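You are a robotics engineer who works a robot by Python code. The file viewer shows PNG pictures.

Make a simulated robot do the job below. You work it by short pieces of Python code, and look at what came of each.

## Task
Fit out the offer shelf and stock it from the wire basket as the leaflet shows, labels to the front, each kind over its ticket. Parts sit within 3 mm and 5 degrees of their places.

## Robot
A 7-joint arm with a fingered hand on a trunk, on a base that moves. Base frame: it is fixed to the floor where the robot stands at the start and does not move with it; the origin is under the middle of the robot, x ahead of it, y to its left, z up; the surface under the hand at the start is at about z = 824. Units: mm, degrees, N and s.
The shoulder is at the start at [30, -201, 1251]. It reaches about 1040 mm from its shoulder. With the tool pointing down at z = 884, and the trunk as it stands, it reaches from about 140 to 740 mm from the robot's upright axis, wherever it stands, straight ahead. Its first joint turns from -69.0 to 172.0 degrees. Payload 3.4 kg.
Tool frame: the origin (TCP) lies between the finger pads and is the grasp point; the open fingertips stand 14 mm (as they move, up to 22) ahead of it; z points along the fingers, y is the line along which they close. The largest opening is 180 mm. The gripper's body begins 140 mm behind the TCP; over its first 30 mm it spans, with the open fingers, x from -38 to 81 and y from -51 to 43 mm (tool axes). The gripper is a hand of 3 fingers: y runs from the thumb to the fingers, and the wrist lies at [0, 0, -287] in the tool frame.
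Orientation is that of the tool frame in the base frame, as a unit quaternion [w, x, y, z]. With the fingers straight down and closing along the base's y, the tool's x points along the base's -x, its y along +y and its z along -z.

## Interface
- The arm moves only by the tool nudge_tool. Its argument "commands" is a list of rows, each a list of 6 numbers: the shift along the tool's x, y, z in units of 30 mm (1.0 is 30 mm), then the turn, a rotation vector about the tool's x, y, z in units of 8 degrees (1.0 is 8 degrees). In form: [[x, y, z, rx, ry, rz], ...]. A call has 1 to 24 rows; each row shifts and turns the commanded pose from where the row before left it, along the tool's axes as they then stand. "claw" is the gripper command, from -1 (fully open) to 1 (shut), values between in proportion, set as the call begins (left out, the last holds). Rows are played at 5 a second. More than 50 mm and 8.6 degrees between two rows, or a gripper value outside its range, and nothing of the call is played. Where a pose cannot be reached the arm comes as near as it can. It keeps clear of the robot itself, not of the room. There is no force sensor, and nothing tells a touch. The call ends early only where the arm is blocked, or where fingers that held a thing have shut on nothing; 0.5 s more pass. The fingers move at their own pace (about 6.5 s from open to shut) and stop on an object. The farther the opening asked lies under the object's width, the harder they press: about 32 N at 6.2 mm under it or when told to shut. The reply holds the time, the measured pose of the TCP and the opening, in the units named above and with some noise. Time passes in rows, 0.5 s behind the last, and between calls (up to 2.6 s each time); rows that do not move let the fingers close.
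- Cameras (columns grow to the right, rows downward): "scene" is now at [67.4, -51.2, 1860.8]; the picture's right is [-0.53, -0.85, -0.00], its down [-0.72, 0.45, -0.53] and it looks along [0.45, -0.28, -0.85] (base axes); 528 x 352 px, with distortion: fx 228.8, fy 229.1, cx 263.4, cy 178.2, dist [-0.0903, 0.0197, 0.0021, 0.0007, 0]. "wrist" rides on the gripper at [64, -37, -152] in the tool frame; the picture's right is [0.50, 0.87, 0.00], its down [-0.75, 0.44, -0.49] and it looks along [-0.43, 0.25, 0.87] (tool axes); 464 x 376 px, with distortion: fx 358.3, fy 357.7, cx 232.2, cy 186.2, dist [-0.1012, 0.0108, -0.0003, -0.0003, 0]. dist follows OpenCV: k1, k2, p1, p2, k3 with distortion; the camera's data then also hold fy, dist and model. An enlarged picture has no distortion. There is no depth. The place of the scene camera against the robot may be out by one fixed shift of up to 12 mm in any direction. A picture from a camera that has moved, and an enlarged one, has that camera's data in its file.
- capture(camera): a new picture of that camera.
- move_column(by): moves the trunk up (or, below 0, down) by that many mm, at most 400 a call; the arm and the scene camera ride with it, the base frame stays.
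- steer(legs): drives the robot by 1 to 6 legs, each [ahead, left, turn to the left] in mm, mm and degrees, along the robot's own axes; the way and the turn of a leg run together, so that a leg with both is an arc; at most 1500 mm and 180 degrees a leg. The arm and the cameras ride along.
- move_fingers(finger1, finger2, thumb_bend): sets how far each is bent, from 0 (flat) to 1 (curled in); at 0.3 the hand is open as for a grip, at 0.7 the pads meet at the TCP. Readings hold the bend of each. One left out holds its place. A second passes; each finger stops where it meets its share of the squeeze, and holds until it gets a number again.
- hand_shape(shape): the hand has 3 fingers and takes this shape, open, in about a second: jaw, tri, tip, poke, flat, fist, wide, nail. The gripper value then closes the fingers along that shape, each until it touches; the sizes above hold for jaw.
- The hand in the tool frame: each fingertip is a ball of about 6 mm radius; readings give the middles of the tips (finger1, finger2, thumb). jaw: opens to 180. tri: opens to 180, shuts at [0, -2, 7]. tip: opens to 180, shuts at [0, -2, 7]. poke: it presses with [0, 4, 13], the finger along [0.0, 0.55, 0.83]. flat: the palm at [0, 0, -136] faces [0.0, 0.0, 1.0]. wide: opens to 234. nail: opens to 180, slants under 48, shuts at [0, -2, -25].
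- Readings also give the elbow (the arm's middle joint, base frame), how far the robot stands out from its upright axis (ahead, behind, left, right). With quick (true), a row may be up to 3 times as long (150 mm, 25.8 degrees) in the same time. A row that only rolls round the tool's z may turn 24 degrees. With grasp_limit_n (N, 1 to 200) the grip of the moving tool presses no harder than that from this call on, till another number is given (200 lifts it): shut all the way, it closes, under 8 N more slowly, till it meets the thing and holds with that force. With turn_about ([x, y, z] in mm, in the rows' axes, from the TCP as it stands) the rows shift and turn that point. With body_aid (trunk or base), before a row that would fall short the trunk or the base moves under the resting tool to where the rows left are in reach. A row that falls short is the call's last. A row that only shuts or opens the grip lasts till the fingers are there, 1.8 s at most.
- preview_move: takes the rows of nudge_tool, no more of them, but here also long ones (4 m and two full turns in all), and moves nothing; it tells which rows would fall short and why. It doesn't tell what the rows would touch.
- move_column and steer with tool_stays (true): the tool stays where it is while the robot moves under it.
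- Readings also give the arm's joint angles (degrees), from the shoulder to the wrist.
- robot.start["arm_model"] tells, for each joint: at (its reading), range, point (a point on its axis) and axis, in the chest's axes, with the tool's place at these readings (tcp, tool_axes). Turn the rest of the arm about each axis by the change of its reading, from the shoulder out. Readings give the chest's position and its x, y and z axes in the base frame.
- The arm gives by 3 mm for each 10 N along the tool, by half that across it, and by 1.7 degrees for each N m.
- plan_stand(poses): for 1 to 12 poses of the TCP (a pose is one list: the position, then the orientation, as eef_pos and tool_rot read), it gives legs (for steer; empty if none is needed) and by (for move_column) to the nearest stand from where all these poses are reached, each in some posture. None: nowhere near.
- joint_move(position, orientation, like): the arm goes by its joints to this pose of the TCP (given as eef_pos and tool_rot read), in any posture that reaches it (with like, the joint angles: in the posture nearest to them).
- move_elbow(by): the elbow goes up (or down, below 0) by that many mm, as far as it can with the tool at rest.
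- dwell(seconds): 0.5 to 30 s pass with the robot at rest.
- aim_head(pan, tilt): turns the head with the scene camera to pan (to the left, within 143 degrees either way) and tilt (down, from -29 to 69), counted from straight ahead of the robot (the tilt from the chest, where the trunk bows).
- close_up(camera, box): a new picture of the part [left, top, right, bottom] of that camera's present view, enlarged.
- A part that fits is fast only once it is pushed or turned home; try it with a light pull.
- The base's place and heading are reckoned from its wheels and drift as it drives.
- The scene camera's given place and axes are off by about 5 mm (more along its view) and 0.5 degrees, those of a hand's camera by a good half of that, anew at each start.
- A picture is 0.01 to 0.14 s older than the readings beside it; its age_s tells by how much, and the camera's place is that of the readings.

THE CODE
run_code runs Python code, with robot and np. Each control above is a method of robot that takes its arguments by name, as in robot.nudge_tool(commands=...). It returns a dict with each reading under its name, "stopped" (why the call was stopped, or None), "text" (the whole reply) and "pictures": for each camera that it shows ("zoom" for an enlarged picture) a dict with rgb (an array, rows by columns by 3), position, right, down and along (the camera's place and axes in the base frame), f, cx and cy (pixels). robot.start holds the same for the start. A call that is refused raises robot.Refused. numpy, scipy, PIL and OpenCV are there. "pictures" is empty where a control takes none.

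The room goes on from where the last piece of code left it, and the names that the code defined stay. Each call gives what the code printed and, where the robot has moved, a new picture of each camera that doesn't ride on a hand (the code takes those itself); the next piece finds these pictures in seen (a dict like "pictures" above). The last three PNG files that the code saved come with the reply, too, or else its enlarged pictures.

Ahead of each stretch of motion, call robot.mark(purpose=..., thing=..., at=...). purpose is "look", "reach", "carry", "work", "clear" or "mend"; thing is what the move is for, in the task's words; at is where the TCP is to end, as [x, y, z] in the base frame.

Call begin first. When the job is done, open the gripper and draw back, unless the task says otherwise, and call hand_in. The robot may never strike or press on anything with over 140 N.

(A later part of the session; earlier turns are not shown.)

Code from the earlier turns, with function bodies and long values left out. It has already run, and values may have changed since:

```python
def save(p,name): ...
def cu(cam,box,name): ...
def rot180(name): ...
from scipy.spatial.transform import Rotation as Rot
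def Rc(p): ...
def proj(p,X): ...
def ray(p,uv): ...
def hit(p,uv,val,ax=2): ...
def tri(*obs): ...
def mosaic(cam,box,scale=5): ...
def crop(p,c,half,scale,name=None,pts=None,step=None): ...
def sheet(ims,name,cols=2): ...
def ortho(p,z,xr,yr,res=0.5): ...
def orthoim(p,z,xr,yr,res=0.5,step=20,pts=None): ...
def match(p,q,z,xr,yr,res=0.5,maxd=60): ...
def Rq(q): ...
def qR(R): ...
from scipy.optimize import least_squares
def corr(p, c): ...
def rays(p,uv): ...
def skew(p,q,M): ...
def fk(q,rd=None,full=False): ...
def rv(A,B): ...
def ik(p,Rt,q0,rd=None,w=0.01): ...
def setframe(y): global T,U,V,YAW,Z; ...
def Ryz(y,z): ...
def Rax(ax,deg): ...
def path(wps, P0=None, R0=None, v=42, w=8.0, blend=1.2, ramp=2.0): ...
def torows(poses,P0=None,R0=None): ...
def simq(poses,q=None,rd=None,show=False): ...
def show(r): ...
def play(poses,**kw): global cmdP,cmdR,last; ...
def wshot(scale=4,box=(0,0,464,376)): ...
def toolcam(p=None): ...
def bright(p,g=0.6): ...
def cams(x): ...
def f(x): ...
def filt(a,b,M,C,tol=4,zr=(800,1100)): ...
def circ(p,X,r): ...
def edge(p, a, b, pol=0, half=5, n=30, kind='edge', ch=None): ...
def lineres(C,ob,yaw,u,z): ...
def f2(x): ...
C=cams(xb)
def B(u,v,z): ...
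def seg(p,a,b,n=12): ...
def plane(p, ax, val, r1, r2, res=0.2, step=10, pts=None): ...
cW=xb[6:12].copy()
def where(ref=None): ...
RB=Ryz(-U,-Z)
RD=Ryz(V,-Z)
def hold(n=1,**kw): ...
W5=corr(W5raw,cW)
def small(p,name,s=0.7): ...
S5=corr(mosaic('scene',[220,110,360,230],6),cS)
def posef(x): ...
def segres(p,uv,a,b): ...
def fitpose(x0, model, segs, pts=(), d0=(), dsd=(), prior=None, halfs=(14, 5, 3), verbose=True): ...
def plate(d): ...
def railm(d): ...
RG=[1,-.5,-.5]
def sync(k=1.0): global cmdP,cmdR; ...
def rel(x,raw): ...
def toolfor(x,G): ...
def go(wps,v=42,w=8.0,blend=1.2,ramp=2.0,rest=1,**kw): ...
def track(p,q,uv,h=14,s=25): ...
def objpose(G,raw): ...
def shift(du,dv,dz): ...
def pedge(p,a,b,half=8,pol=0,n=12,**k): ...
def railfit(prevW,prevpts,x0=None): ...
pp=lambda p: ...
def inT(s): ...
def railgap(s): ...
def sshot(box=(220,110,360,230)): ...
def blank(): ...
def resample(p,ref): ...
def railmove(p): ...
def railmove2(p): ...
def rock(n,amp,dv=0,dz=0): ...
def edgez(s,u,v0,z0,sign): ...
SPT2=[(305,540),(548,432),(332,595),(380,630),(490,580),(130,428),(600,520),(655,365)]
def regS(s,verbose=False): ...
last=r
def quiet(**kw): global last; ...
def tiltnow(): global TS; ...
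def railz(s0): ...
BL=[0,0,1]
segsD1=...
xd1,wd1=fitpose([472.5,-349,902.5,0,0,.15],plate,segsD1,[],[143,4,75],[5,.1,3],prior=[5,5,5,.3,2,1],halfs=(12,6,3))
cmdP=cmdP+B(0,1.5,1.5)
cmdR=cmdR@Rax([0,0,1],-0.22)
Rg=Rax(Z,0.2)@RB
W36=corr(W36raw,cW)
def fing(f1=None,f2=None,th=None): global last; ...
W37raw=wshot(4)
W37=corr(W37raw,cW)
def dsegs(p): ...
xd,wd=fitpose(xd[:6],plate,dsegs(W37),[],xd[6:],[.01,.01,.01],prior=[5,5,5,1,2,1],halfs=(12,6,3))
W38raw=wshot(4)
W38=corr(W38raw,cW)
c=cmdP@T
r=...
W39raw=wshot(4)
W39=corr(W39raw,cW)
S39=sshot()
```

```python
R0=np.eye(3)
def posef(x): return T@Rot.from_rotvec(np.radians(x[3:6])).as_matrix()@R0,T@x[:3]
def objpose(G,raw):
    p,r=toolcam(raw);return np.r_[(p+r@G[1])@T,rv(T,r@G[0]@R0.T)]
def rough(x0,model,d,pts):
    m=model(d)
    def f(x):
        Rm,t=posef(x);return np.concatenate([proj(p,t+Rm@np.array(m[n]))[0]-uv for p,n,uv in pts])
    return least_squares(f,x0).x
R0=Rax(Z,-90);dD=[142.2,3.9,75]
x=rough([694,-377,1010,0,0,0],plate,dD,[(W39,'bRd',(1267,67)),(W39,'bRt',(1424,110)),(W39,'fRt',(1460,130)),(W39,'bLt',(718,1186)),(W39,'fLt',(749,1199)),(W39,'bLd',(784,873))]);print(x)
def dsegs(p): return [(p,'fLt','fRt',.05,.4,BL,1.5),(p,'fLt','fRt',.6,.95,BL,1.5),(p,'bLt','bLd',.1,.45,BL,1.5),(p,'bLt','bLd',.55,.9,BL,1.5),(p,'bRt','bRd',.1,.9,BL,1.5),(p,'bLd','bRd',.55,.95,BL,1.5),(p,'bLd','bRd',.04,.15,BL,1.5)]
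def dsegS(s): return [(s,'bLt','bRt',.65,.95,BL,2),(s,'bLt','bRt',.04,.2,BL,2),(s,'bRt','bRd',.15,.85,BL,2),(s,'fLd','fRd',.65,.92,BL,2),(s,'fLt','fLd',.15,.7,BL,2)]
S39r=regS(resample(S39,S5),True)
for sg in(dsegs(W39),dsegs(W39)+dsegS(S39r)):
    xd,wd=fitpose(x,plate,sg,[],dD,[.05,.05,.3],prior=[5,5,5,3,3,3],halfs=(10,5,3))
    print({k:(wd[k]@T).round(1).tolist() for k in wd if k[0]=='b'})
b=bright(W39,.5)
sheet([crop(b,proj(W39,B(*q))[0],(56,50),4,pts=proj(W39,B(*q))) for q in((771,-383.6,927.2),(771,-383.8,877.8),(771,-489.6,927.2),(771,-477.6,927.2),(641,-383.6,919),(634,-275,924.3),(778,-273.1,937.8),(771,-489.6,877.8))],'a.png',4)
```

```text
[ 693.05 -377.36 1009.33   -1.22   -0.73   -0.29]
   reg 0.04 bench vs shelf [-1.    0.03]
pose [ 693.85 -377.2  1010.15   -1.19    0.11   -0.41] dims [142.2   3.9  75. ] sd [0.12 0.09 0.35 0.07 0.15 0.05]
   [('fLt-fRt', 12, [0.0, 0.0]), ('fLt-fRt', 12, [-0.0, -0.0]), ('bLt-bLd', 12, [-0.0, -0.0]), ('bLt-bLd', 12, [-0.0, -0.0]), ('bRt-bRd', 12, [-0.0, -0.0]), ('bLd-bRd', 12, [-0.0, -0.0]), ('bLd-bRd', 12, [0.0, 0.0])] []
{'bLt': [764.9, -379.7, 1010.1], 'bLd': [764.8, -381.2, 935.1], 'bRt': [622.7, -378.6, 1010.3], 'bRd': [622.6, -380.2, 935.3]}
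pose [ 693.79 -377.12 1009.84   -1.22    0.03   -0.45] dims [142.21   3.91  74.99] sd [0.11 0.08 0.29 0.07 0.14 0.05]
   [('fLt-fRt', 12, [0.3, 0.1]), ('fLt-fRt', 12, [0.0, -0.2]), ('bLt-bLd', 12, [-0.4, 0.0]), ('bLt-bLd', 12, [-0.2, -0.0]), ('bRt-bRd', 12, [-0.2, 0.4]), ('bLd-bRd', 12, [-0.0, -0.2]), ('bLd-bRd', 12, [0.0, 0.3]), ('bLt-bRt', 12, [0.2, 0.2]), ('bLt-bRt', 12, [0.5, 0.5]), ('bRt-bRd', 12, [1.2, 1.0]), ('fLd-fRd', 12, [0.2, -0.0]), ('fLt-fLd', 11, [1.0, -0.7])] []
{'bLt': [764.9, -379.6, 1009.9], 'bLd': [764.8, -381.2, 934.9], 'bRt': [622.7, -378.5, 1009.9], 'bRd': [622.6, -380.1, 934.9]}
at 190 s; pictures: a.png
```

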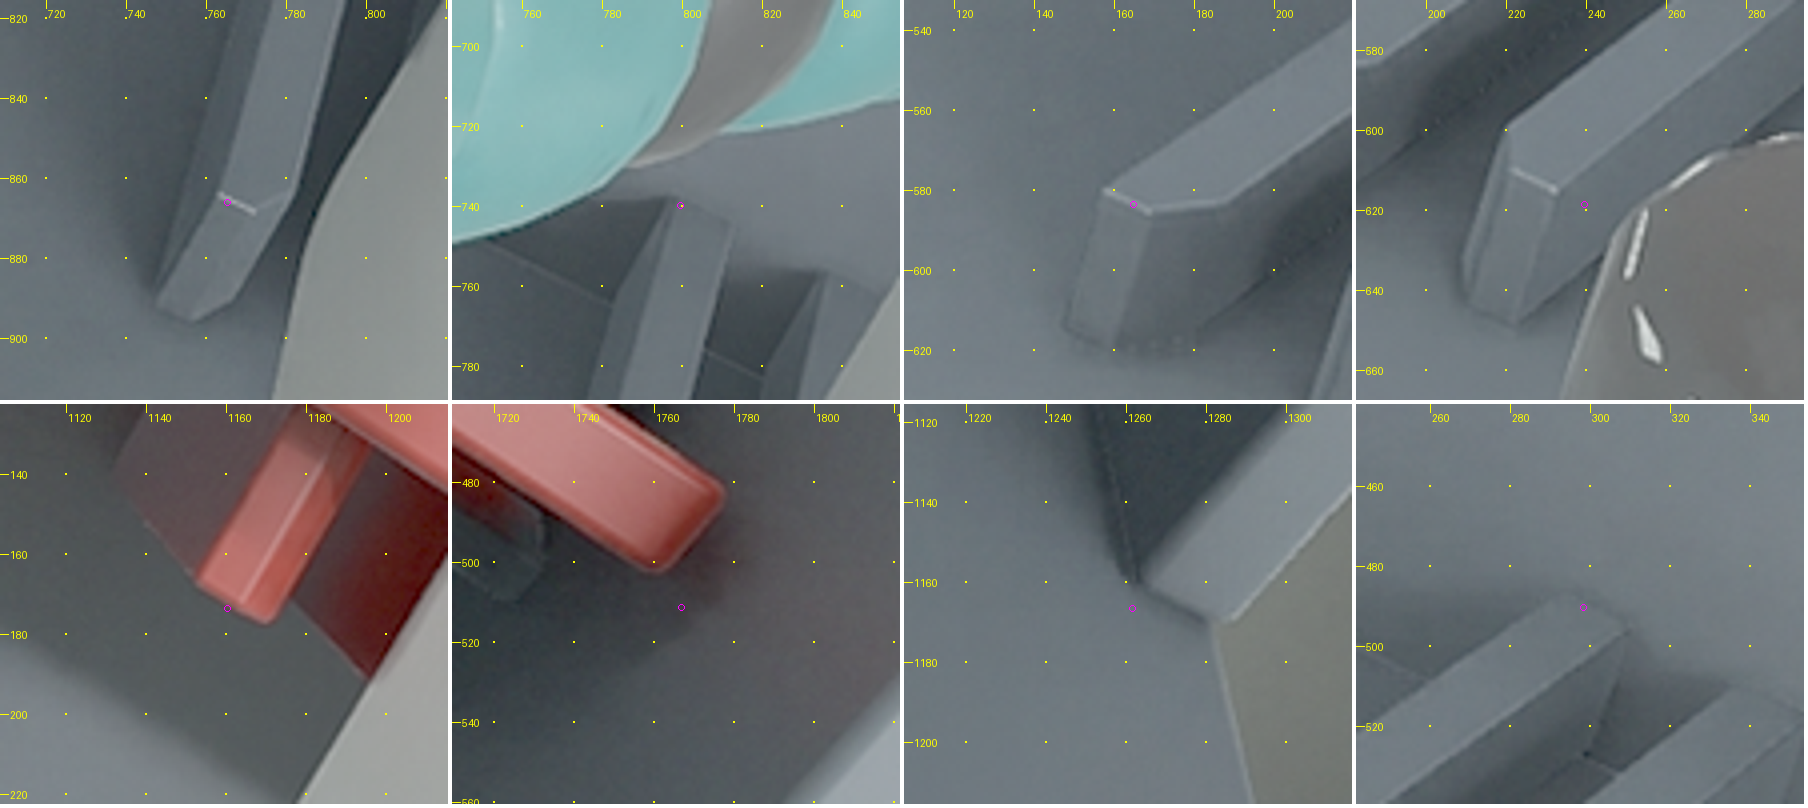

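```python
for n,q,z in(('back rib R top',(762.5,863.5),927.2),('its wall end',(747,892),927.2),('rib R foot',(797,737.5),877.8),('foot wall',(782.5,764.5),877.8),('rib L foot inner',(835.5,756.5),877.8),('slot2 R top',(157,579.3),927.2),('slot2 L top',(233.3,615.7),927.2),('slot2 R foot',(293,487),877.8),('rail rib R top',(1152.3,166.7),919),('wall corner',(1264,1160),937.8)):
    print(n,hit(W39,q,z)@T,hit(W39,q,z-1)@T)
for va,vb in((-392,-405),(-300,-340)):
    e=pedge(W39,(633.7,va,924.3),(633.7,vb,924.3),8,ch=RG);e2=pedge(W39,(629.7,va,924.3),(629.7,vb,924.3),8,ch=RG);print('rail back/front',np.mean([hit(W39,q,924.3)@T for q in e],0),np.mean([hit(W39,q,924.3)@T for q in e2],0))
print(W39['position']@T)
print(tri((W39,(762.5,863.5)),(W5,(33.5,330)),(C['W0'],(243,1029.7))))
print([np.array(track(S5,resample(S39,S5),q,h=9,s=12))-proj(resample(S39r,S5),hit(S5,q,840))[0] for q in SPT2])
```

```text
back rib R top [ 770.77 -384.26  927.2 ] [ 771.41 -384.12  926.2 ]
its wall end [ 777.65 -384.09  927.2 ] [ 778.32 -383.95  926.2 ]
rib R foot [ 770.76 -384.55  877.8 ] [ 771.28 -384.44  876.8 ]
foot wall [ 778.01 -384.4   877.8 ] [ 778.56 -384.29  876.8 ]
rib L foot inner [ 770.73 -375.62  877.8 ] [ 771.25 -375.47  876.8 ]
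slot2 R top [ 770.92 -490.88  927.2 ] [ 771.56 -491.24  926.2 ]
slot2 L top [ 771.   -478.63  927.2 ] [ 771.64 -478.93  926.2 ]
slot2 R foot [ 770.83 -490.66  877.8 ] [ 771.35 -490.95  876.8 ]
rail rib R top [ 640.8  -385.09  919.  ] [ 640.84 -384.97  918.  ]
wall corner [ 776.38 -273.66  937.8 ] [ 777.08 -272.98  936.8 ]
rail back/front [ 633.72 -398.53  924.3 ] [ 629.78 -395.59  924.3 ]
rail back/front [ 633.61 -320.28  924.3 ] [ 629.66 -320.28  924.3 ]
[ 632.29 -413.64 1143.93]
(array([ 728.48, -459.06,  927.45]), [0.43, 0.25, 0.62])
[array([-1.88,  0.96]), array([ 0.04, -0.17]), array([ -7.64, -10.23]), array([ 0.03, -0.04]), array([ 0.01, -0.13]), array([-0.12,  0.1 ]), array([-13.63,   5.7 ]), array([8.88, 9.52])]
at 190 s; pictures: none, as the robot has not moved
```

```python
G=rel(xd,W39raw);sync(0.9)
r=go([toolfor([705.2,-378.65,1005,0,0,.28],G)],v=6,ramp=1.5)
def divcheck(scene=False):
    global G
    where();raw=wshot(4,(100,0,400,310));Wn=corr(raw,cW);x0=objpose(G,raw);print('rigid',x0)
    x,w=fitpose(x0,plate,dsegs(Wn),[],dD,[.05,.05,.3],prior=[1,1,1,1,1,1],halfs=(8,4,3))
    return raw,Wn,x
W40raw,W40,xd=divcheck()
def slotcheck(Wn,vr):
    b=bright(Wn,.5)
    sheet([crop(b,proj(Wn,B(*q))[0],(70,70),5,pts=proj(Wn,B(*q))) for q in((770.8,vr[0],927.2),(640.8,vr[1],919))],'a.png',2)
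slotcheck(W40,(-384.3,-385.05))
```

```text
t 191.2 stop None pos [ 663.6 -446.2  986.4] err [-0.37 -0.47  1.71] rot err(tool) [0.03 0.08 0.27] width 5.0
  bend [0.66, 0.66, 0.7] tips [[14.5, 6.3, 6.8], [-15.6, 4.1, 6.7], [0.3, -8.6, 6.1]] q [-57.7, 143.5, 14.6, 53.7, -32.4, 68.2, 83.1] elbow [318.1, -425.4, 1384.1] base [0.0, -2.1, 0.2] chest [13.7, -6.2, 1250.4]
TCP uvz [ 705.68 -377.94  984.17] minus cmd [ 0.44 -0.89 -0.52] rot vs ref [0.08 0.11 0.2 ]
cam in tool [  63.11  -37.37 -149.84] [0. 0. 0.] [[0.5011, 0.8653, 0.0005], [-0.7539, 0.4368, -0.4909], [-0.425, 0.2456, 0.8712]]
rigid [ 705.67 -379.51 1004.48   -0.08    0.11    0.08]
pose [ 705.73 -379.56 1004.77   -0.11    0.2     0.12] dims [142.2    3.9   74.99] sd [0.12 0.09 0.33 0.07 0.15 0.05]
   [('fLt-fRt', 12, [0.0, 0.0]), ('fLt-fRt', 12, [0.0, 0.0]), ('bLt-bLd', 12, [-0.0, -0.0]), ('bLt-bLd', 12, [-0.0, -0.0]), ('bRt-bRd', 12, [-0.0, 0.0]), ('bLd-bRd', 12, [0.2, -0.0]), ('bLd-bRd', 12, [-0.0, -0.0])] []
at 191 s; pictures: scene, a.png
```

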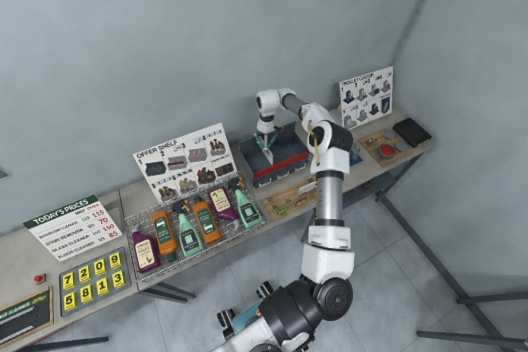

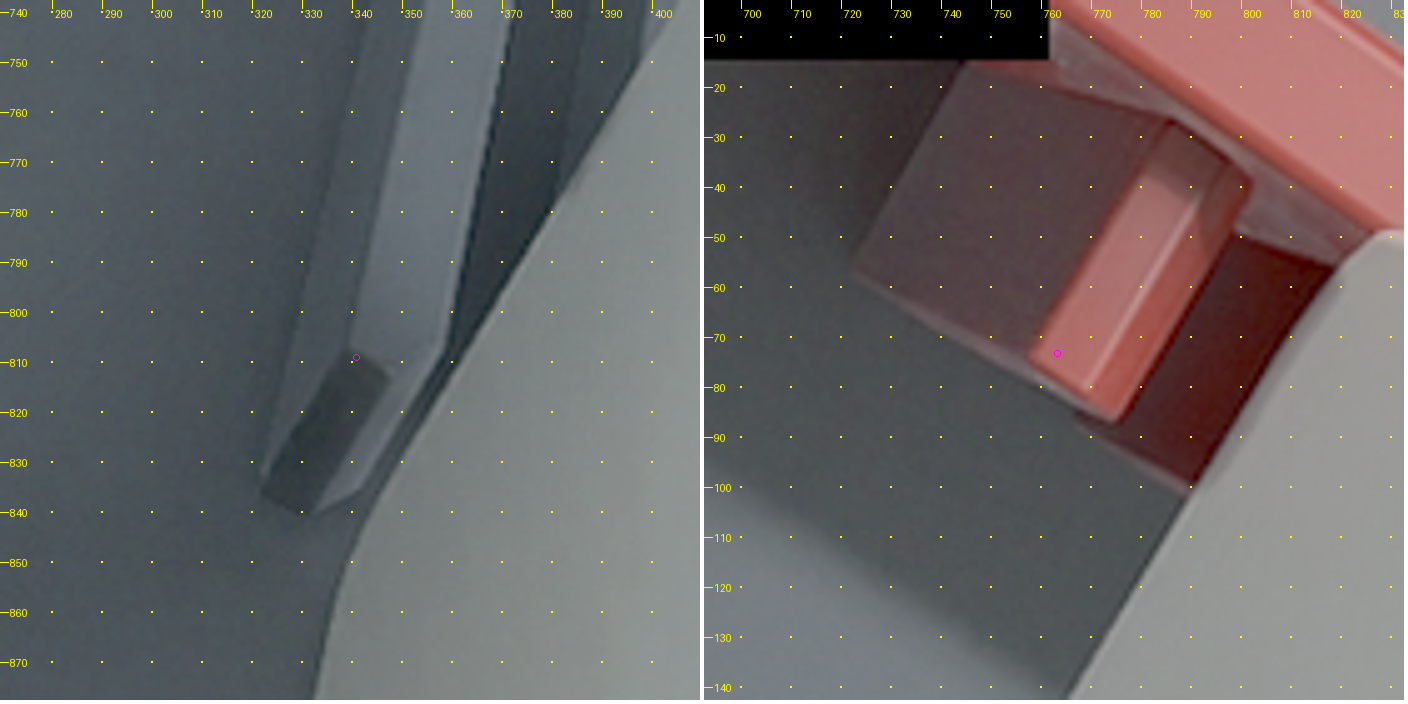

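```python
Rn=Rax(Z,0.3)@Rax(V,-0.1)@cmdR
r=go([(shift(0.05,.45,-2),Rn,3),(shift(0.05,.45,-18),Rn)],v=4,blend=.3,ramp=1,rest=0)
W41raw,W41,xd=divcheck();slotcheck(W41,(-384.3,-385.05))
```

```text
t 192.9 stop None pos [ 665.1 -445.7  967.5] err [ 1.03 -0.42  0.81] rot err(tool) [0.03 0.18 0.  ] width 5.1
  bend [0.66, 0.66, 0.7] tips [[14.5, 6.3, 6.8], [-15.6, 4.1, 6.7], [0.3, -8.6, 6.1]] q [-59.5, 143.5, 14.7, 53.5, -32.0, 66.7, 82.5] elbow [321.4, -422.2, 1372.2] base [0.0, -2.1, 0.2] chest [13.8, -6.2, 1250.4]
TCP uvz [ 705.96 -377.24  966.81] minus cmd [ 0.67 -0.63  0.12] rot vs ref [-0.04  0.25  0.03]
cam in tool [  64.23  -37.47 -151.35] [0. 0. 0.] [[0.4996, 0.8663, -0.0017], [-0.7549, 0.4344, -0.4912], [-0.4249, 0.2466, 0.8711]]
rigid [ 705.98 -378.85  987.12    0.04    0.15    0.55]
pose [ 705.83 -378.87  987.32    0.     -0.06    0.43] dims [142.2    3.9   74.99] sd [0.13 0.09 0.33 0.07 0.17 0.06]
   [('fLt-fRt', 12, [0.3, 0.0]), ('fLt-fRt', 12, [0.0, -0.0]), ('bLt-bLd', 12, [-0.0, -0.0]), ('bLt-bLd', 10, [-0.0, -0.2]), ('bRt-bRd', 11, [0.0, -0.0]), ('bLd-bRd', 12, [0.0, -0.2]), ('bLd-bRd', 12, [0.0, -0.2])] []
at 193 s; pictures: scene, a.png
```

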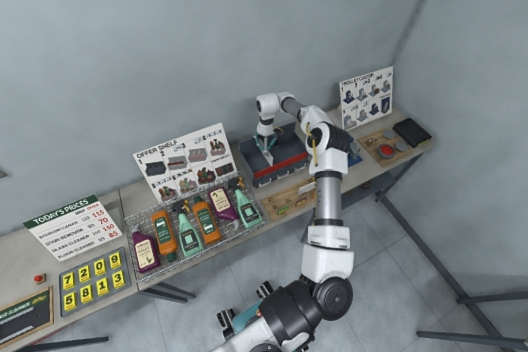

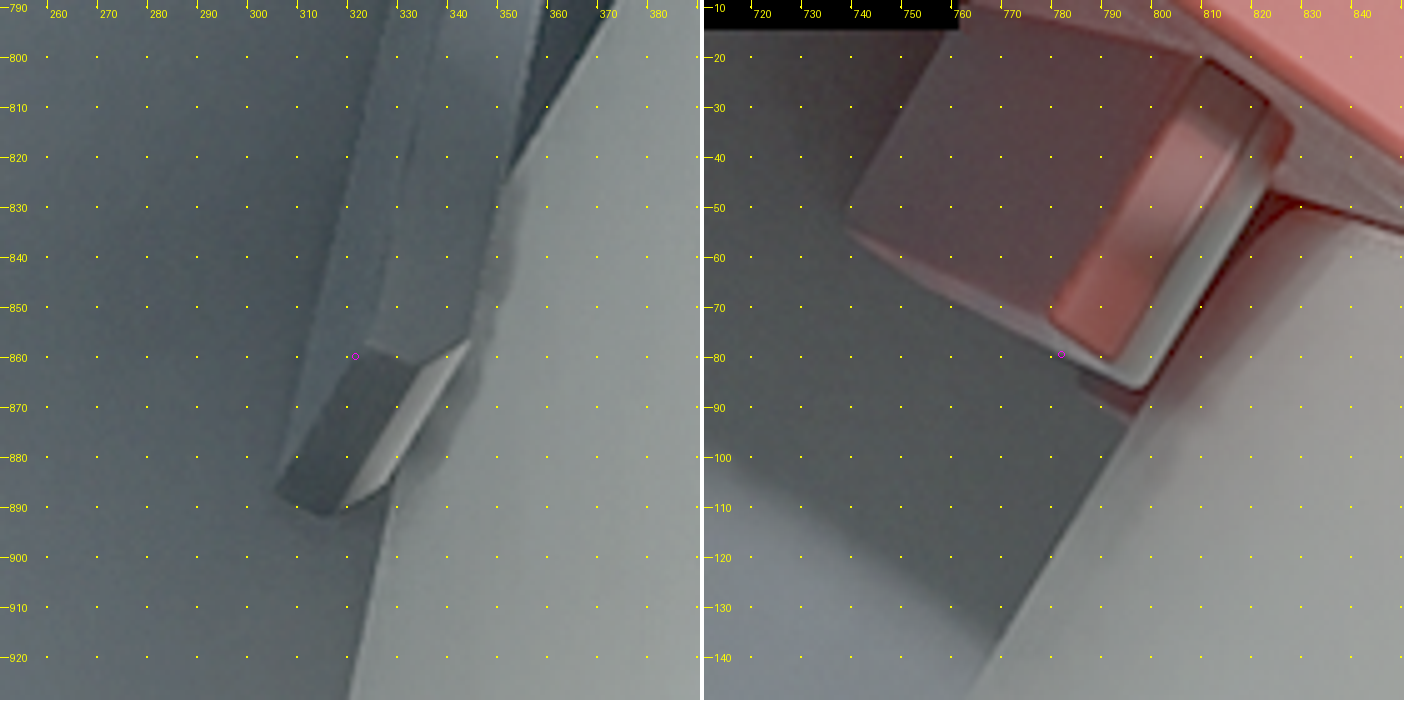

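```python
r=go([(shift(-.6,-.2,-5),None),(shift(-.7,-.2,-36.5),None)],v=4.5,blend=.3,ramp=1,rest=0)
W42raw,W42,xd=divcheck();crop(bright(W42,.6),(650,650),(550,650),.6,'a.png')
```

```text
t 195.4 stop None pos [ 662.6 -446.5  931.8] err [-0.75 -1.09  1.61] rot err(tool) [0.03 0.18 0.  ] width 5.0
  bend [0.66, 0.66, 0.7] tips [[14.5, 6.3, 6.8], [-15.2, 6.0, 5.7], [0.2, -6.8, 7.5]] q [-62.9, 143.3, 14.9, 53.5, -31.4, 63.5, 82.0] elbow [326.5, -423.3, 1356.8] base [0.0, -2.1, 0.2] chest [13.6, -5.8, 1250.4]
TCP uvz [ 704.83 -377.97  930.2 ] minus cmd [ 0.24 -1.16  0.01] rot vs ref [-0.09  0.2  -0.04]
cam in tool [  63.04  -37.39 -150.35] [0. 0. 0.] [[0.5006, 0.8657, -0.0019], [-0.7541, 0.435, -0.4922], [-0.4254, 0.2479, 0.8705]]
rigid [ 704.84 -379.59  950.51    0.08    0.1     0.62]
pose [ 705.15 -379.61  952.32    0.55    1.81    0.91] dims [142.2    3.95  77.27] sd [0.17 0.2  0.66 0.22 0.21 0.07]
   [('fLt-fRt', 12, [1.0, 0.5]), ('fLt-fRt', 12, [0.2, -0.5]), ('bLt-bLd', 9, [-1.1, -2.8]), ('bLt-bLd', 12, [3.0, 0.6]), ('bRt-bRd', 7, [0.3, -0.8]), ('bLd-bRd', 11, [-0.2, 0.8]), ('bLd-bRd', 12, [-1.3, -1.3])] []
at 195 s; pictures: scene, a.png
```

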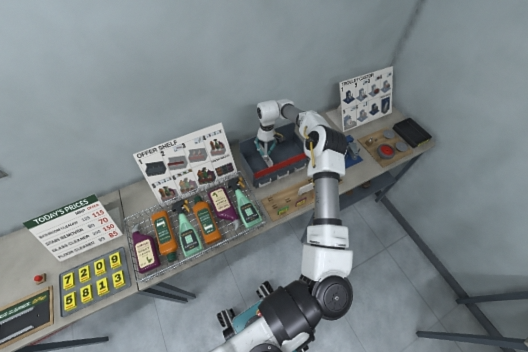

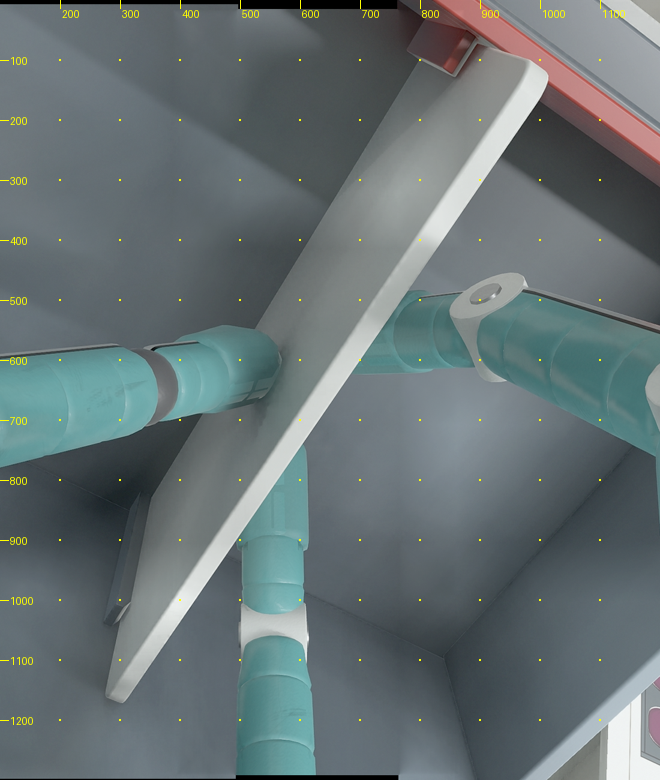

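```python
robot.mark(purpose='work',thing='first divider',at=shift(0,0,0).tolist())
r=go([(shift(0,0,-5),None)],v=2.5,ramp=1,rest=0);where()
S43=regS(resample(sshot(),S5))
def divtop(s,v):
    out=[]
    for ua,ub in((642,675),(752,772)):
        e=pedge(s,(ua,v-2,953),(ub,v-2,953),4,ch=BL);out.append(np.mean([hit(inT(s),q,v-2,1) for q in e],0))
    e=pedge(s,(660,v+2,878),(690,v+2,878),4,ch=BL);out.append(np.mean([hit(inT(s),q,v+2,1) for q in e],0))
    return np.array(out)
print(divtop(S43,-377.8))
pp=[B(u,-377.8+dv,953) for u in(634.7,777) for dv in(-2,2)]+[B(u,-375.8,877.8) for u in(690,720,750)]
crop(bright(S43,.8),(280,280),(110,110),4,'a.png',pts=proj(S43,pp))
```

```text
t 196.6 stop None pos [ 662.9 -450.9  926.4] err [-0.45 -5.49  1.21] rot err(tool) [0.14 0.17 0.12] width 7.5
  bend [0.63, 0.63, 0.73] tips [[16.6, 14.0, 6.7], [-16.6, 14.8, 9.0], [0.0, -0.2, 3.6]] q [-63.4, 143.3, 14.8, 53.3, -31.5, 63.0, 82.0] elbow [325.8, -426.7, 1356.2] base [-0.1, -2.3, 0.2] chest [12.8, -8.3, 1252.4]
TCP uvz [ 704.13 -381.77  926.09] minus cmd [-0.46 -4.97  0.9 ] rot vs ref [0.12 0.17 0.09]
[[ 662.07 -379.8   946.66]
 [ 765.28 -379.8   948.12]
 [ 675.13 -375.8   877.66]]
at 197 s; pictures: scene, a.png
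```

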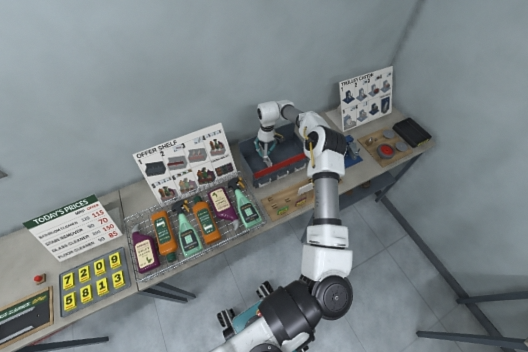

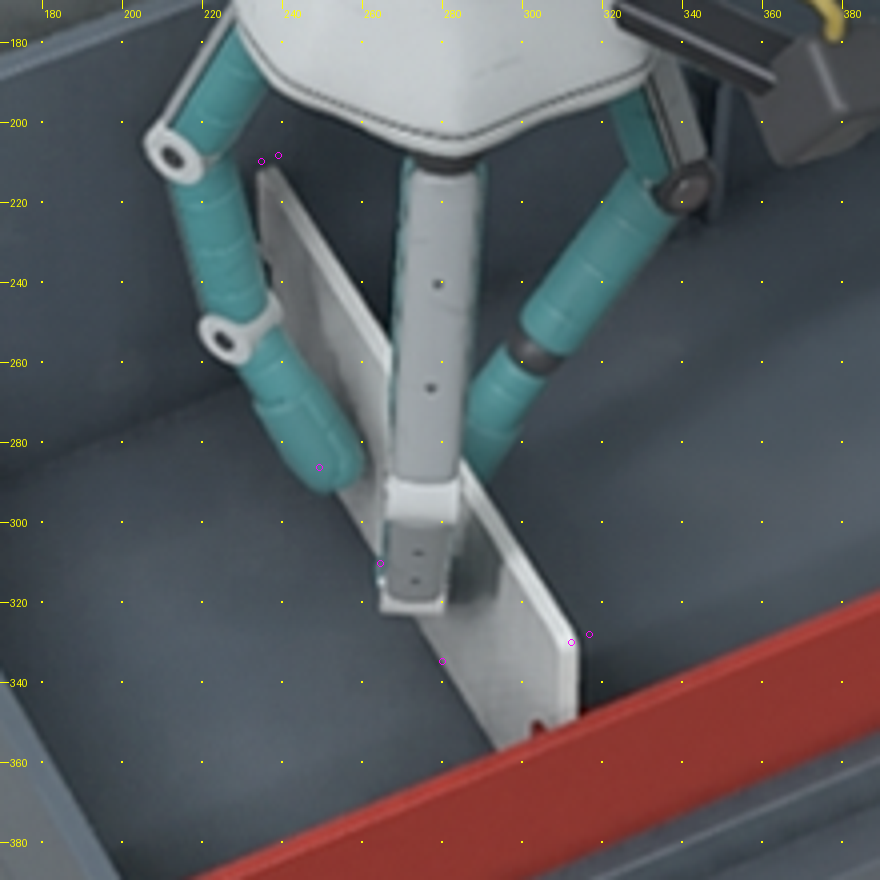

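```python
robot.mark(purpose='clear',thing='first divider',at=B(700,-377,990).tolist())
r=hold(1,claw=0.68)
cmdP=cmdP+B(0,-.5,0)
Rg=Rax(Z,0.2)@RB
robot.mark(purpose='reach',thing='second divider',at=B(473.2,-513.5,876).tolist())
r=go([(B(704,-377,992),None),(B(620,-420,995),Rax(Z,35)@RD),(B(476,-511,955),Rg),(B(473,-513.5,918),Rg),(B(473.2,-513.5,876),Rg,16)],v=38,blend=0.8,ramp=1.5)
where(Rg)
W44raw=wshot(4);W44=corr(W44raw,cW);S44=regS(resample(sshot(),S5));print(divtop(S44,-377.8))
R0=np.eye(3)
def dsegs0(p): return [(p,'fLt','fRt',.05,.4,BL,1.5),(p,'fLt','fRt',.78,.95,BL,1.5),(p,'bLt','bLd',.1,.45,BL,1.5),(p,'bLt','bLd',.55,.9,BL,1.5),(p,'bRt','bRd',.1,.9,BL,1.5),(p,'bLd','bRd',.52,.62,BL,1.5),(p,'bLd','bRd',.87,.96,BL,1.5)]
xd,wd=fitpose([473.9,-513.8,900.7,0,0,.2],plate,dsegs0(W44),[],dD,[.01,.1,.3],prior=[5,5,5,.3,2,1],halfs=(14,6,3))
sheet([crop(W44,(1080,650),(450,620),0.5,pts=proj(W44,list(wd.values()))),crop(S44,(340,300),(240,220),1.4)],'a.png')
```

```text
t 197.4 stop None pos [ 664.1 -446.3  926. ] err [ 0.75 -0.89  0.81] rot err(tool) [-0.09  0.18  0.12] width 29.1
  bend [0.64, 0.64, 0.63] tips [[17.9, 9.6, 8.1], [-18.4, 10.1, 7.2], [0.2, -21.4, 7.2]] q [-63.3, 143.4, 14.9, 53.6, -31.4, 62.9, 82.1] elbow [332.4, -424.9, 1357.4] base [0.0, -2.0, 0.2] chest [13.0, -6.6, 1250.4]
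t 201.7 stop None pos [ 419.2 -557.4  875. ] err [-0.25  0.87 -1.  ] rot err(tool) [-0.1  -0.4  -0.11] width 28.1
  bend [0.64, 0.64, 0.64] tips [[17.9, 9.6, 8.1], [-18.4, 10.1, 7.2], [-0.4, -20.2, 8.0]] q [-22.2, 101.5, -0.4, 88.9, -78.1, 65.7, 4.3] elbow [89.6, -575.9, 1306.2] base [0.0, -2.1, 0.2] chest [11.9, -8.2, 1250.8]
TCP uvz [ 471.33 -511.63  874.66] minus cmd [-1.87  1.87 -1.34] rot vs ref [-0.1  -0.35 -0.1 ]
cam in tool [  62.85  -35.44 -151.71] [0. 0. 0.] [[0.4998, 0.8661, -0.0004], [-0.7547, 0.4352, -0.491], [-0.4252, 0.2457, 0.8711]]
[[ 659.19 -379.8   951.69]
 [ 761.98 -379.8   953.  ]
 [ 675.04 -375.8   877.83]]
pose [ 472.33 -513.46  900.32    0.02    0.      0.17] dims [142.2    3.95  75.15] sd [0.11 0.12 0.48 0.14 0.09 0.06]
   [('fLt-fRt', 12, [-0.0, -0.0]), ('fLt-fRt', 12, [-0.1, 0.4]), ('bLt-bLd', 12, [-1.1, 0.6]), ('bLt-bLd', 12, [0.6, 0.1]), ('bRt-bRd', 12, [0.5, -0.5]), ('bLd-bRd', 12, [-0.2, -0.0]), ('bLd-bRd', 12, [-0.1, -0.2])] []
at 202 s; pictures: scene, a.png
```

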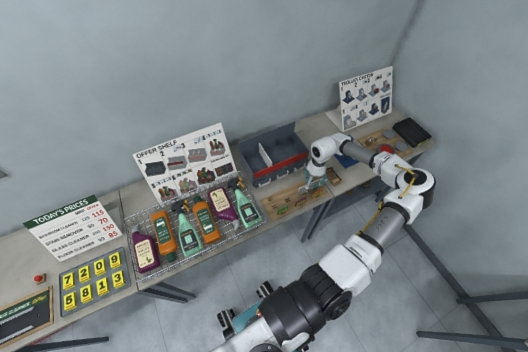

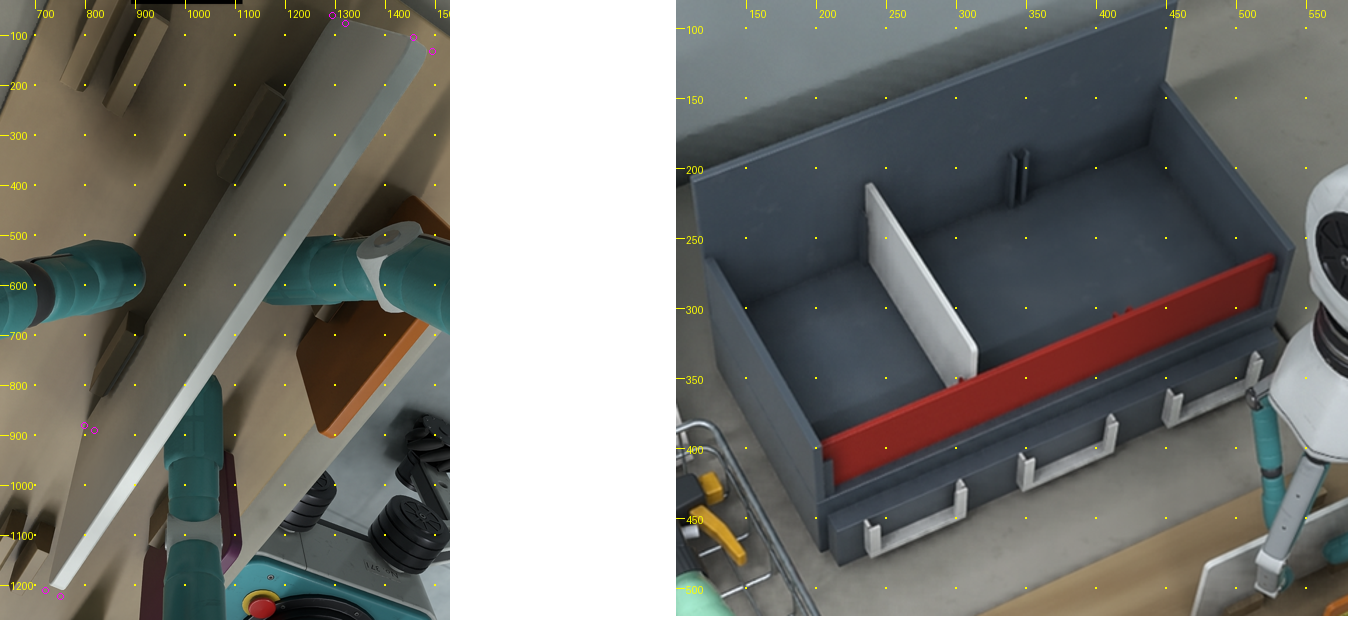

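```python
r=hold(1,claw=1,grasp_limit_n=25)
robot.mark(purpose='carry',thing='second divider',at=B(707,-484,927).tolist())
c=cmdP@T
r=go([(B(c[0],c[1],902),None,15),(B(c[0],c[1],962),None),(B(650,-484,996),RD),(B(696,-484,985),RD,20)],v=35,blend=1.0)
where(RD)
W45raw=wshot(4);W45=corr(W45raw,cW);S45=regS(resample(sshot(),S5))
R0=Rax(Z,-90)
crop(bright(W45,.8),(1080,650),(450,620),0.7,'a.png')
```

```text
t 203.5 stop None pos [ 419.1 -557.4  874.7] err [-0.35  0.87 -1.3 ] rot err(tool) [ 0.06 -0.41 -0.11] width 4.9
  bend [0.7, 0.7, 0.69] tips [[3.3, 5.1, 6.1], [-4.1, 4.1, 5.6], [0.0, -5.7, 6.1]] q [-22.1, 101.4, -0.5, 89.0, -78.2, 65.7, 4.3] elbow [89.6, -575.9, 1306.2] base [0.0, -2.1, 0.2] chest [11.9, -8.3, 1250.8]
t 208.5 stop None pos [ 645.5 -552.9  987.3] err [ 1.42 -1.69  2.3 ] rot err(tool) [-0.01 -0.11  0.1 ] width 4.9
  bend [0.7, 0.7, 0.69] tips [[3.3, 5.1, 6.1], [-3.9, 4.7, 5.8], [0.0, -5.7, 6.1]] q [-61.1, 137.6, 14.0, 42.5, -32.6, 73.0, 72.9] elbow [303.3, -455.4, 1353.0] base [0.0, -2.1, 0.2] chest [14.0, -8.0, 1252.0]
TCP uvz [ 698.66 -485.83  986.2 ] minus cmd [ 2.66 -1.83  1.2 ] rot vs ref [-0.12 -0.11  0.09]
cam in tool [  62.9   -37.62 -150.83] [0. 0. 0.] [[0.5003, 0.8659, -0.0018], [-0.754, 0.4346, -0.4925], [-0.4256, 0.2477, 0.8703]]
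at 209 s; pictures: scene, a.png
```

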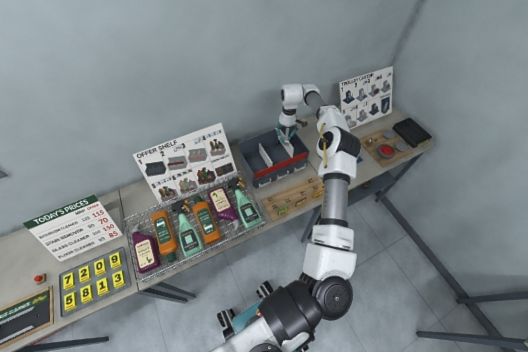

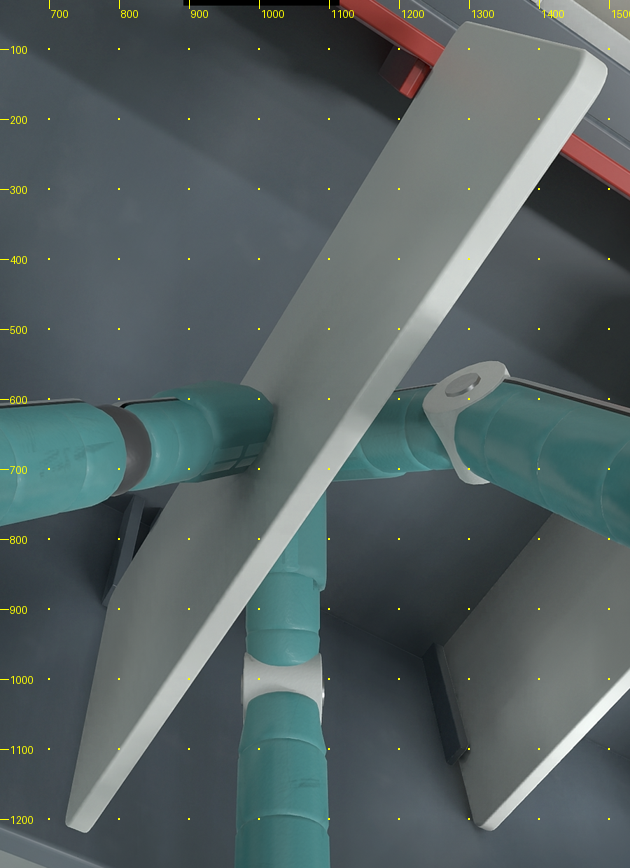

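```python
x=rough([697,-486,1010,0,0,0],plate,dD,[(W45,'bRd',(1292,57)),(W45,'bRt',(1467,99)),(W45,'fRt',(1503,122)),(W45,'bLt',(720,1213)),(W45,'fLt',(752,1225)),(W45,'bLd',(792,875))]);print(x)
for sg in(dsegs(W45),dsegs(W45)+dsegS(S45)):
    xd,wd=fitpose(x,plate,sg,[],dD,[.05,.05,.3],prior=[5,5,5,3,3,3],halfs=(10,5,3))
def slotcheck(Wn,vr):
    b=bright(Wn,.5)
    sheet([crop(b,proj(Wn,B(*q))[0],(45,45),6,pts=proj(Wn,B(*q))) for q in((770.8,vr[0],927.2),(640.8,vr[1],919))],'a.png',2)
slotcheck(W45,(-490.5,-491))
```

```text
[ 696.11 -486.71 1012.17   -0.78   -0.21   -0.44]
pose [ 696.14 -486.5  1012.96   -1.25   -0.51   -0.69] dims [142.2   3.9  75. ] sd [0.12 0.09 0.32 0.07 0.15 0.05]
   [('fLt-fRt', 12, [-0.0, 0.0]), ('fLt-fRt', 12, [0.0, 0.0]), ('bLt-bLd', 12, [0.0, -0.0]), ('bLt-bLd', 12, [-0.0, -0.0]), ('bRt-bRd', 12, [0.0, -0.0]), ('bLd-bRd', 12, [-0.0, 0.0]), ('bLd-bRd', 12, [-0.0, -0.0])] []
pose [ 696.12 -486.49 1012.9    -1.26   -0.53   -0.7 ] dims [142.2    3.89  74.96] sd [0.11 0.07 0.26 0.07 0.13 0.05]
   [('fLt-fRt', 12, [0.0, 0.0]), ('fLt-fRt', 12, [0.0, -0.2]), ('bLt-bLd', 12, [-0.2, 0.0]), ('bLt-bLd', 12, [0.0, 0.0]), ('bRt-bRd', 12, [-0.0, 0.2]), ('bLd-bRd', 12, [0.0, -0.2]), ('bLd-bRd', 12, [0.0, 0.0]), ('bLt-bRt', 12, [0.2, 0.3]), ('bLt-bRt', 12, [0.2, 0.2]), ('bRt-bRd', 12, [1.0, 0.7]), ('fLd-fRd', 12, [-0.2, -0.2]), ('fLt-fLd', 7, [-1.9, -1.5])] []
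at 209 s; pictures: a.png
```

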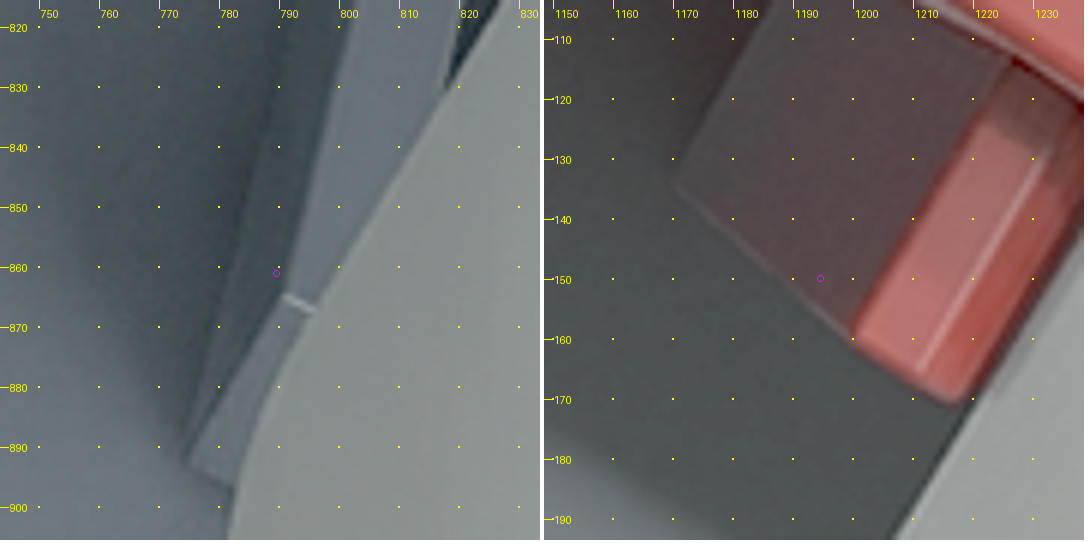

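```python
def slottarget(Wn,qb,qf):
    a=hit(Wn,qb,927.2)@T;b=hit(Wn,qf,919)@T;t=np.array([(a[0]+b[0])/2,(a[1]+b[1])/2+6,np.degrees((a[1]-b[1])/130)]);print(a,b,'target',t);return t
tg=slottarget(W45,(790.5,864.3),(1199.5,160.3))
G=rel(xd,W45raw);sync(1)
r=go([toolfor([tg[0]-.7,tg[1]+.2,1005,0,0,tg[2]],G)],v=6,ramp=1.5)
W46raw,W46,xd=divcheck();slotcheck(W46,(-490,-489.6))
```

```text
[ 771.34 -490.08  927.2 ] [ 641.58 -489.65  919.  ] target [ 706.46 -483.87   -0.19]
t 209.7 stop None pos [ 654.1 -549.5  977.5] err [-2.12  1.32 -0.8 ] rot err(tool) [ 0.03 -0.01 -0.04] width 4.9
  bend [0.7, 0.7, 0.69] tips [[3.3, 5.1, 6.1], [-3.9, 4.7, 5.8], [0.0, -5.7, 6.1]] q [-64.9, 138.6, 15.2, 38.1, -29.9, 74.9, 70.5] elbow [312.4, -447.8, 1341.2] base [0.0, -2.1, 0.2] chest [14.0, -8.0, 1252.0]
TCP uvz [ 704.84 -480.37  977.59] minus cmd [-3.2   2.03 -0.71] rot vs ref [-0.06  0.03  0.01]
cam in tool [  64.89  -36.23 -152.04] [0. 0. 0.] [[0.4992, 0.8664, -0.0016], [-0.7548, 0.4339, -0.4918], [-0.4255, 0.2468, 0.8707]]
rigid [ 702.57 -481.66 1004.29    0.06    0.03   -0.2 ]
pose [ 702.58 -481.66 1004.32    0.05    0.03   -0.19] dims [142.2   3.9  75. ] sd [0.12 0.09 0.3  0.07 0.14 0.05]
   [('fLt-fRt', 12, [0.0, 0.0]), ('fLt-fRt', 12, [0.0, -0.0]), ('bLt-bLd', 12, [-0.0, -0.0]), ('bLt-bLd', 12, [0.0, 0.0]), ('bRt-bRd', 12, [-0.0, 0.0]), ('bLd-bRd', 12, [0.0, 0.0]), ('bLd-bRd', 12, [0.0, 0.0])] []
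at 210 s; pictures: scene, a.png
```

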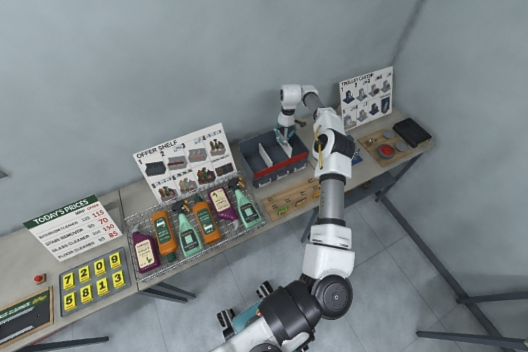

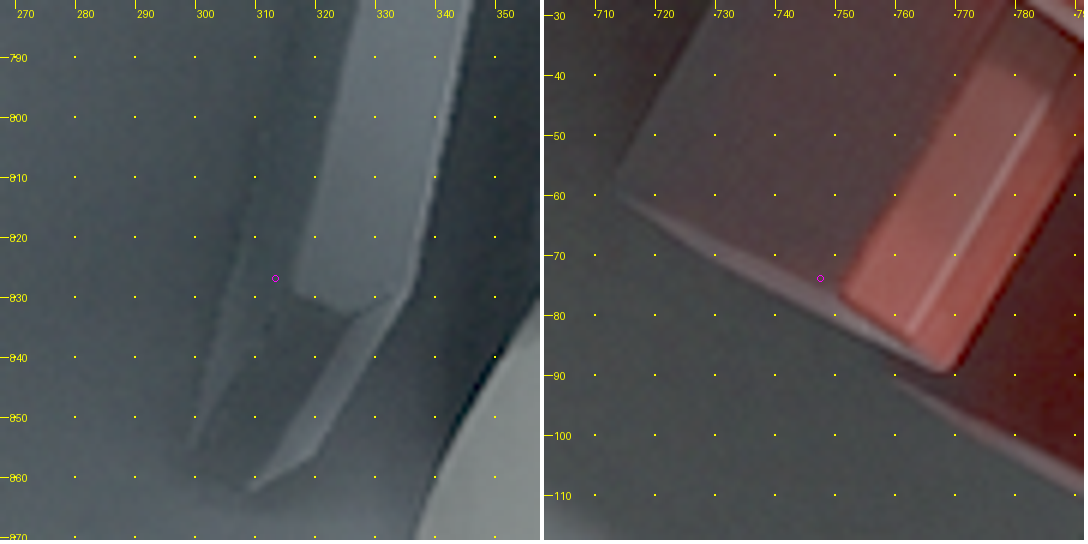

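```python
tg=slottarget(W46,(316.7,828.7),(750.3,77))
r=go([(shift(tg[0]-xd[0]-.3,tg[1]-xd[1],0),None)],v=3,ramp=1,rest=2)
W47raw,W47,xd=divcheck()
qb=track(bright(W46,.5),bright(W47,.5),(316.7,828.7),h=12,s=35);qf=track(W46,W47,(750.3,77),h=12,s=35)
tg=slottarget(W47,qb,qf);slotcheck(W47,(-490,-489.6))
```

```text
[ 770.84 -489.39  927.2 ] [ 640.93 -489.07  919.  ] target [ 705.89 -483.23   -0.14]
t 210.7 stop None pos [ 656.4 -549.6  978.5] err [-2.66  3.08  0.2 ] rot err(tool) [ 0.03 -0.01 -0.04] width 4.9
  bend [0.7, 0.7, 0.69] tips [[3.3, 5.1, 6.1], [-3.9, 4.7, 5.8], [0.0, -5.7, 6.1]] q [-64.9, 140.0, 11.2, 37.3, -25.5, 74.6, 69.0] elbow [319.8, -443.9, 1340.7] base [0.0, -2.1, 0.2] chest [14.1, -7.9, 1251.6]
TCP uvz [ 707.42 -481.34  978.17] minus cmd [-3.63  2.63 -0.13] rot vs ref [-0.06  0.04  0.03]
cam in tool [  64.58  -37.32 -151.67] [0. 0. 0.] [[0.4989, 0.8667, -0.0017], [-0.7551, 0.4336, -0.4916], [-0.4253, 0.2465, 0.8708]]
rigid [ 705.15 -482.63 1004.87    0.06    0.04   -0.22]
pose [ 705.17 -482.62 1004.92    0.03    0.06   -0.22] dims [142.2   3.9  75. ] sd [0.12 0.09 0.3  0.07 0.14 0.05]
   [('fLt-fRt', 12, [0.2, -0.0]), ('fLt-fRt', 12, [-0.0, 0.0]), ('bLt-bLd', 12, [0.0, -0.0]), ('bLt-bLd', 12, [-0.0, -0.0]), ('bRt-bRd', 12, [-0.1, -0.0]), ('bLd-bRd', 12, [-0.0, 0.0]), ('bLd-bRd', 12, [-0.0, -0.0])] []
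[ 770.67 -489.26  927.2 ] [ 640.67 -488.68  919.  ] target [ 705.67 -482.97   -0.25]
at 211 s; pictures: scene, a.png
```

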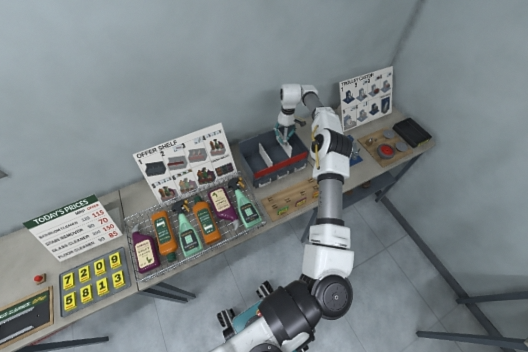

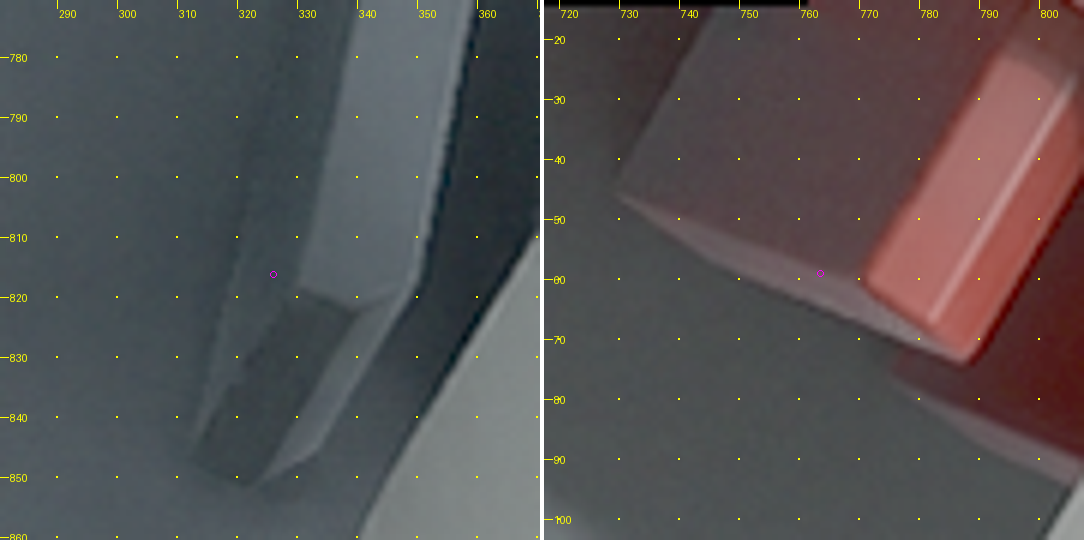

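```python
print(robot.preview_move(commands=torows(path([(shift(.5,-.35,-56),None)],v=6)))['text'])
r=go([(shift(.5,-.35,-2),None,3),(shift(.5,-.35,-18),None)],v=4,blend=.3,ramp=1,rest=1)
W48raw,W48,xd=divcheck();slotcheck(W48,(-489.3,-488.8))
```

```text
would fall short: row 9 (row 9: joint 1, 2 at its end (1 is at the shoulder); short by 7.0 mm and 0.0 degrees; another posture of the arm reaches the last pose; with body_aid the robot looks for a place from which the rows are in reach)
fingertips at the last pose, as now bent (base frame): [[654.0, -546.0, 916.0], [661.0, -546.0, 916.0], [656.0, -557.0, 916.0]]
t 212.6 stop None pos [ 657.2 -551.6  959.7] err [-2.32  1.48 -0.6 ] rot err(tool) [ 0.14 -0.02 -0.04] width 4.9
  bend [0.7, 0.7, 0.69] tips [[3.3, 5.1, 6.1], [-3.9, 4.7, 5.8], [0.0, -5.7, 6.1]] q [-64.5, 144.0, -2.6, 40.0, -11.0, 70.3, 64.6] elbow [326.9, -427.2, 1345.7] base [0.0, -2.1, 0.2] chest [15.2, -6.6, 1251.5]
TCP uvz [ 709.38 -484.    960.05] minus cmd [-2.18  0.32 -0.25] rot vs ref [ 0.11 -0.05  0.01]
cam in tool [  63.84  -37.94 -152.32] [0. 0. 0.] [[0.4992, 0.8665, -0.0002], [-0.7542, 0.4344, -0.4923], [-0.4264, 0.2459, 0.8704]]
rigid [ 707.07 -485.22  986.75   -0.11   -0.05   -0.2 ]
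pose [ 707.05 -485.11  986.78   -0.23   -0.09   -0.21] dims [142.2    3.9   75.01] sd [0.12 0.09 0.3  0.07 0.15 0.05]
   [('fLt-fRt', 12, [0.2, -0.0]), ('fLt-fRt', 12, [-0.0, 0.0]), ('bLt-bLd', 12, [0.0, -0.0]), ('bLt-bLd', 10, [-0.0, 0.2]), ('bRt-bRd', 12, [-0.0, -0.2]), ('bLd-bRd', 12, [0.2, -0.2]), ('bLd-bRd', 12, [0.2, -0.3])] []
at 213 s; pictures: scene, a.png
```

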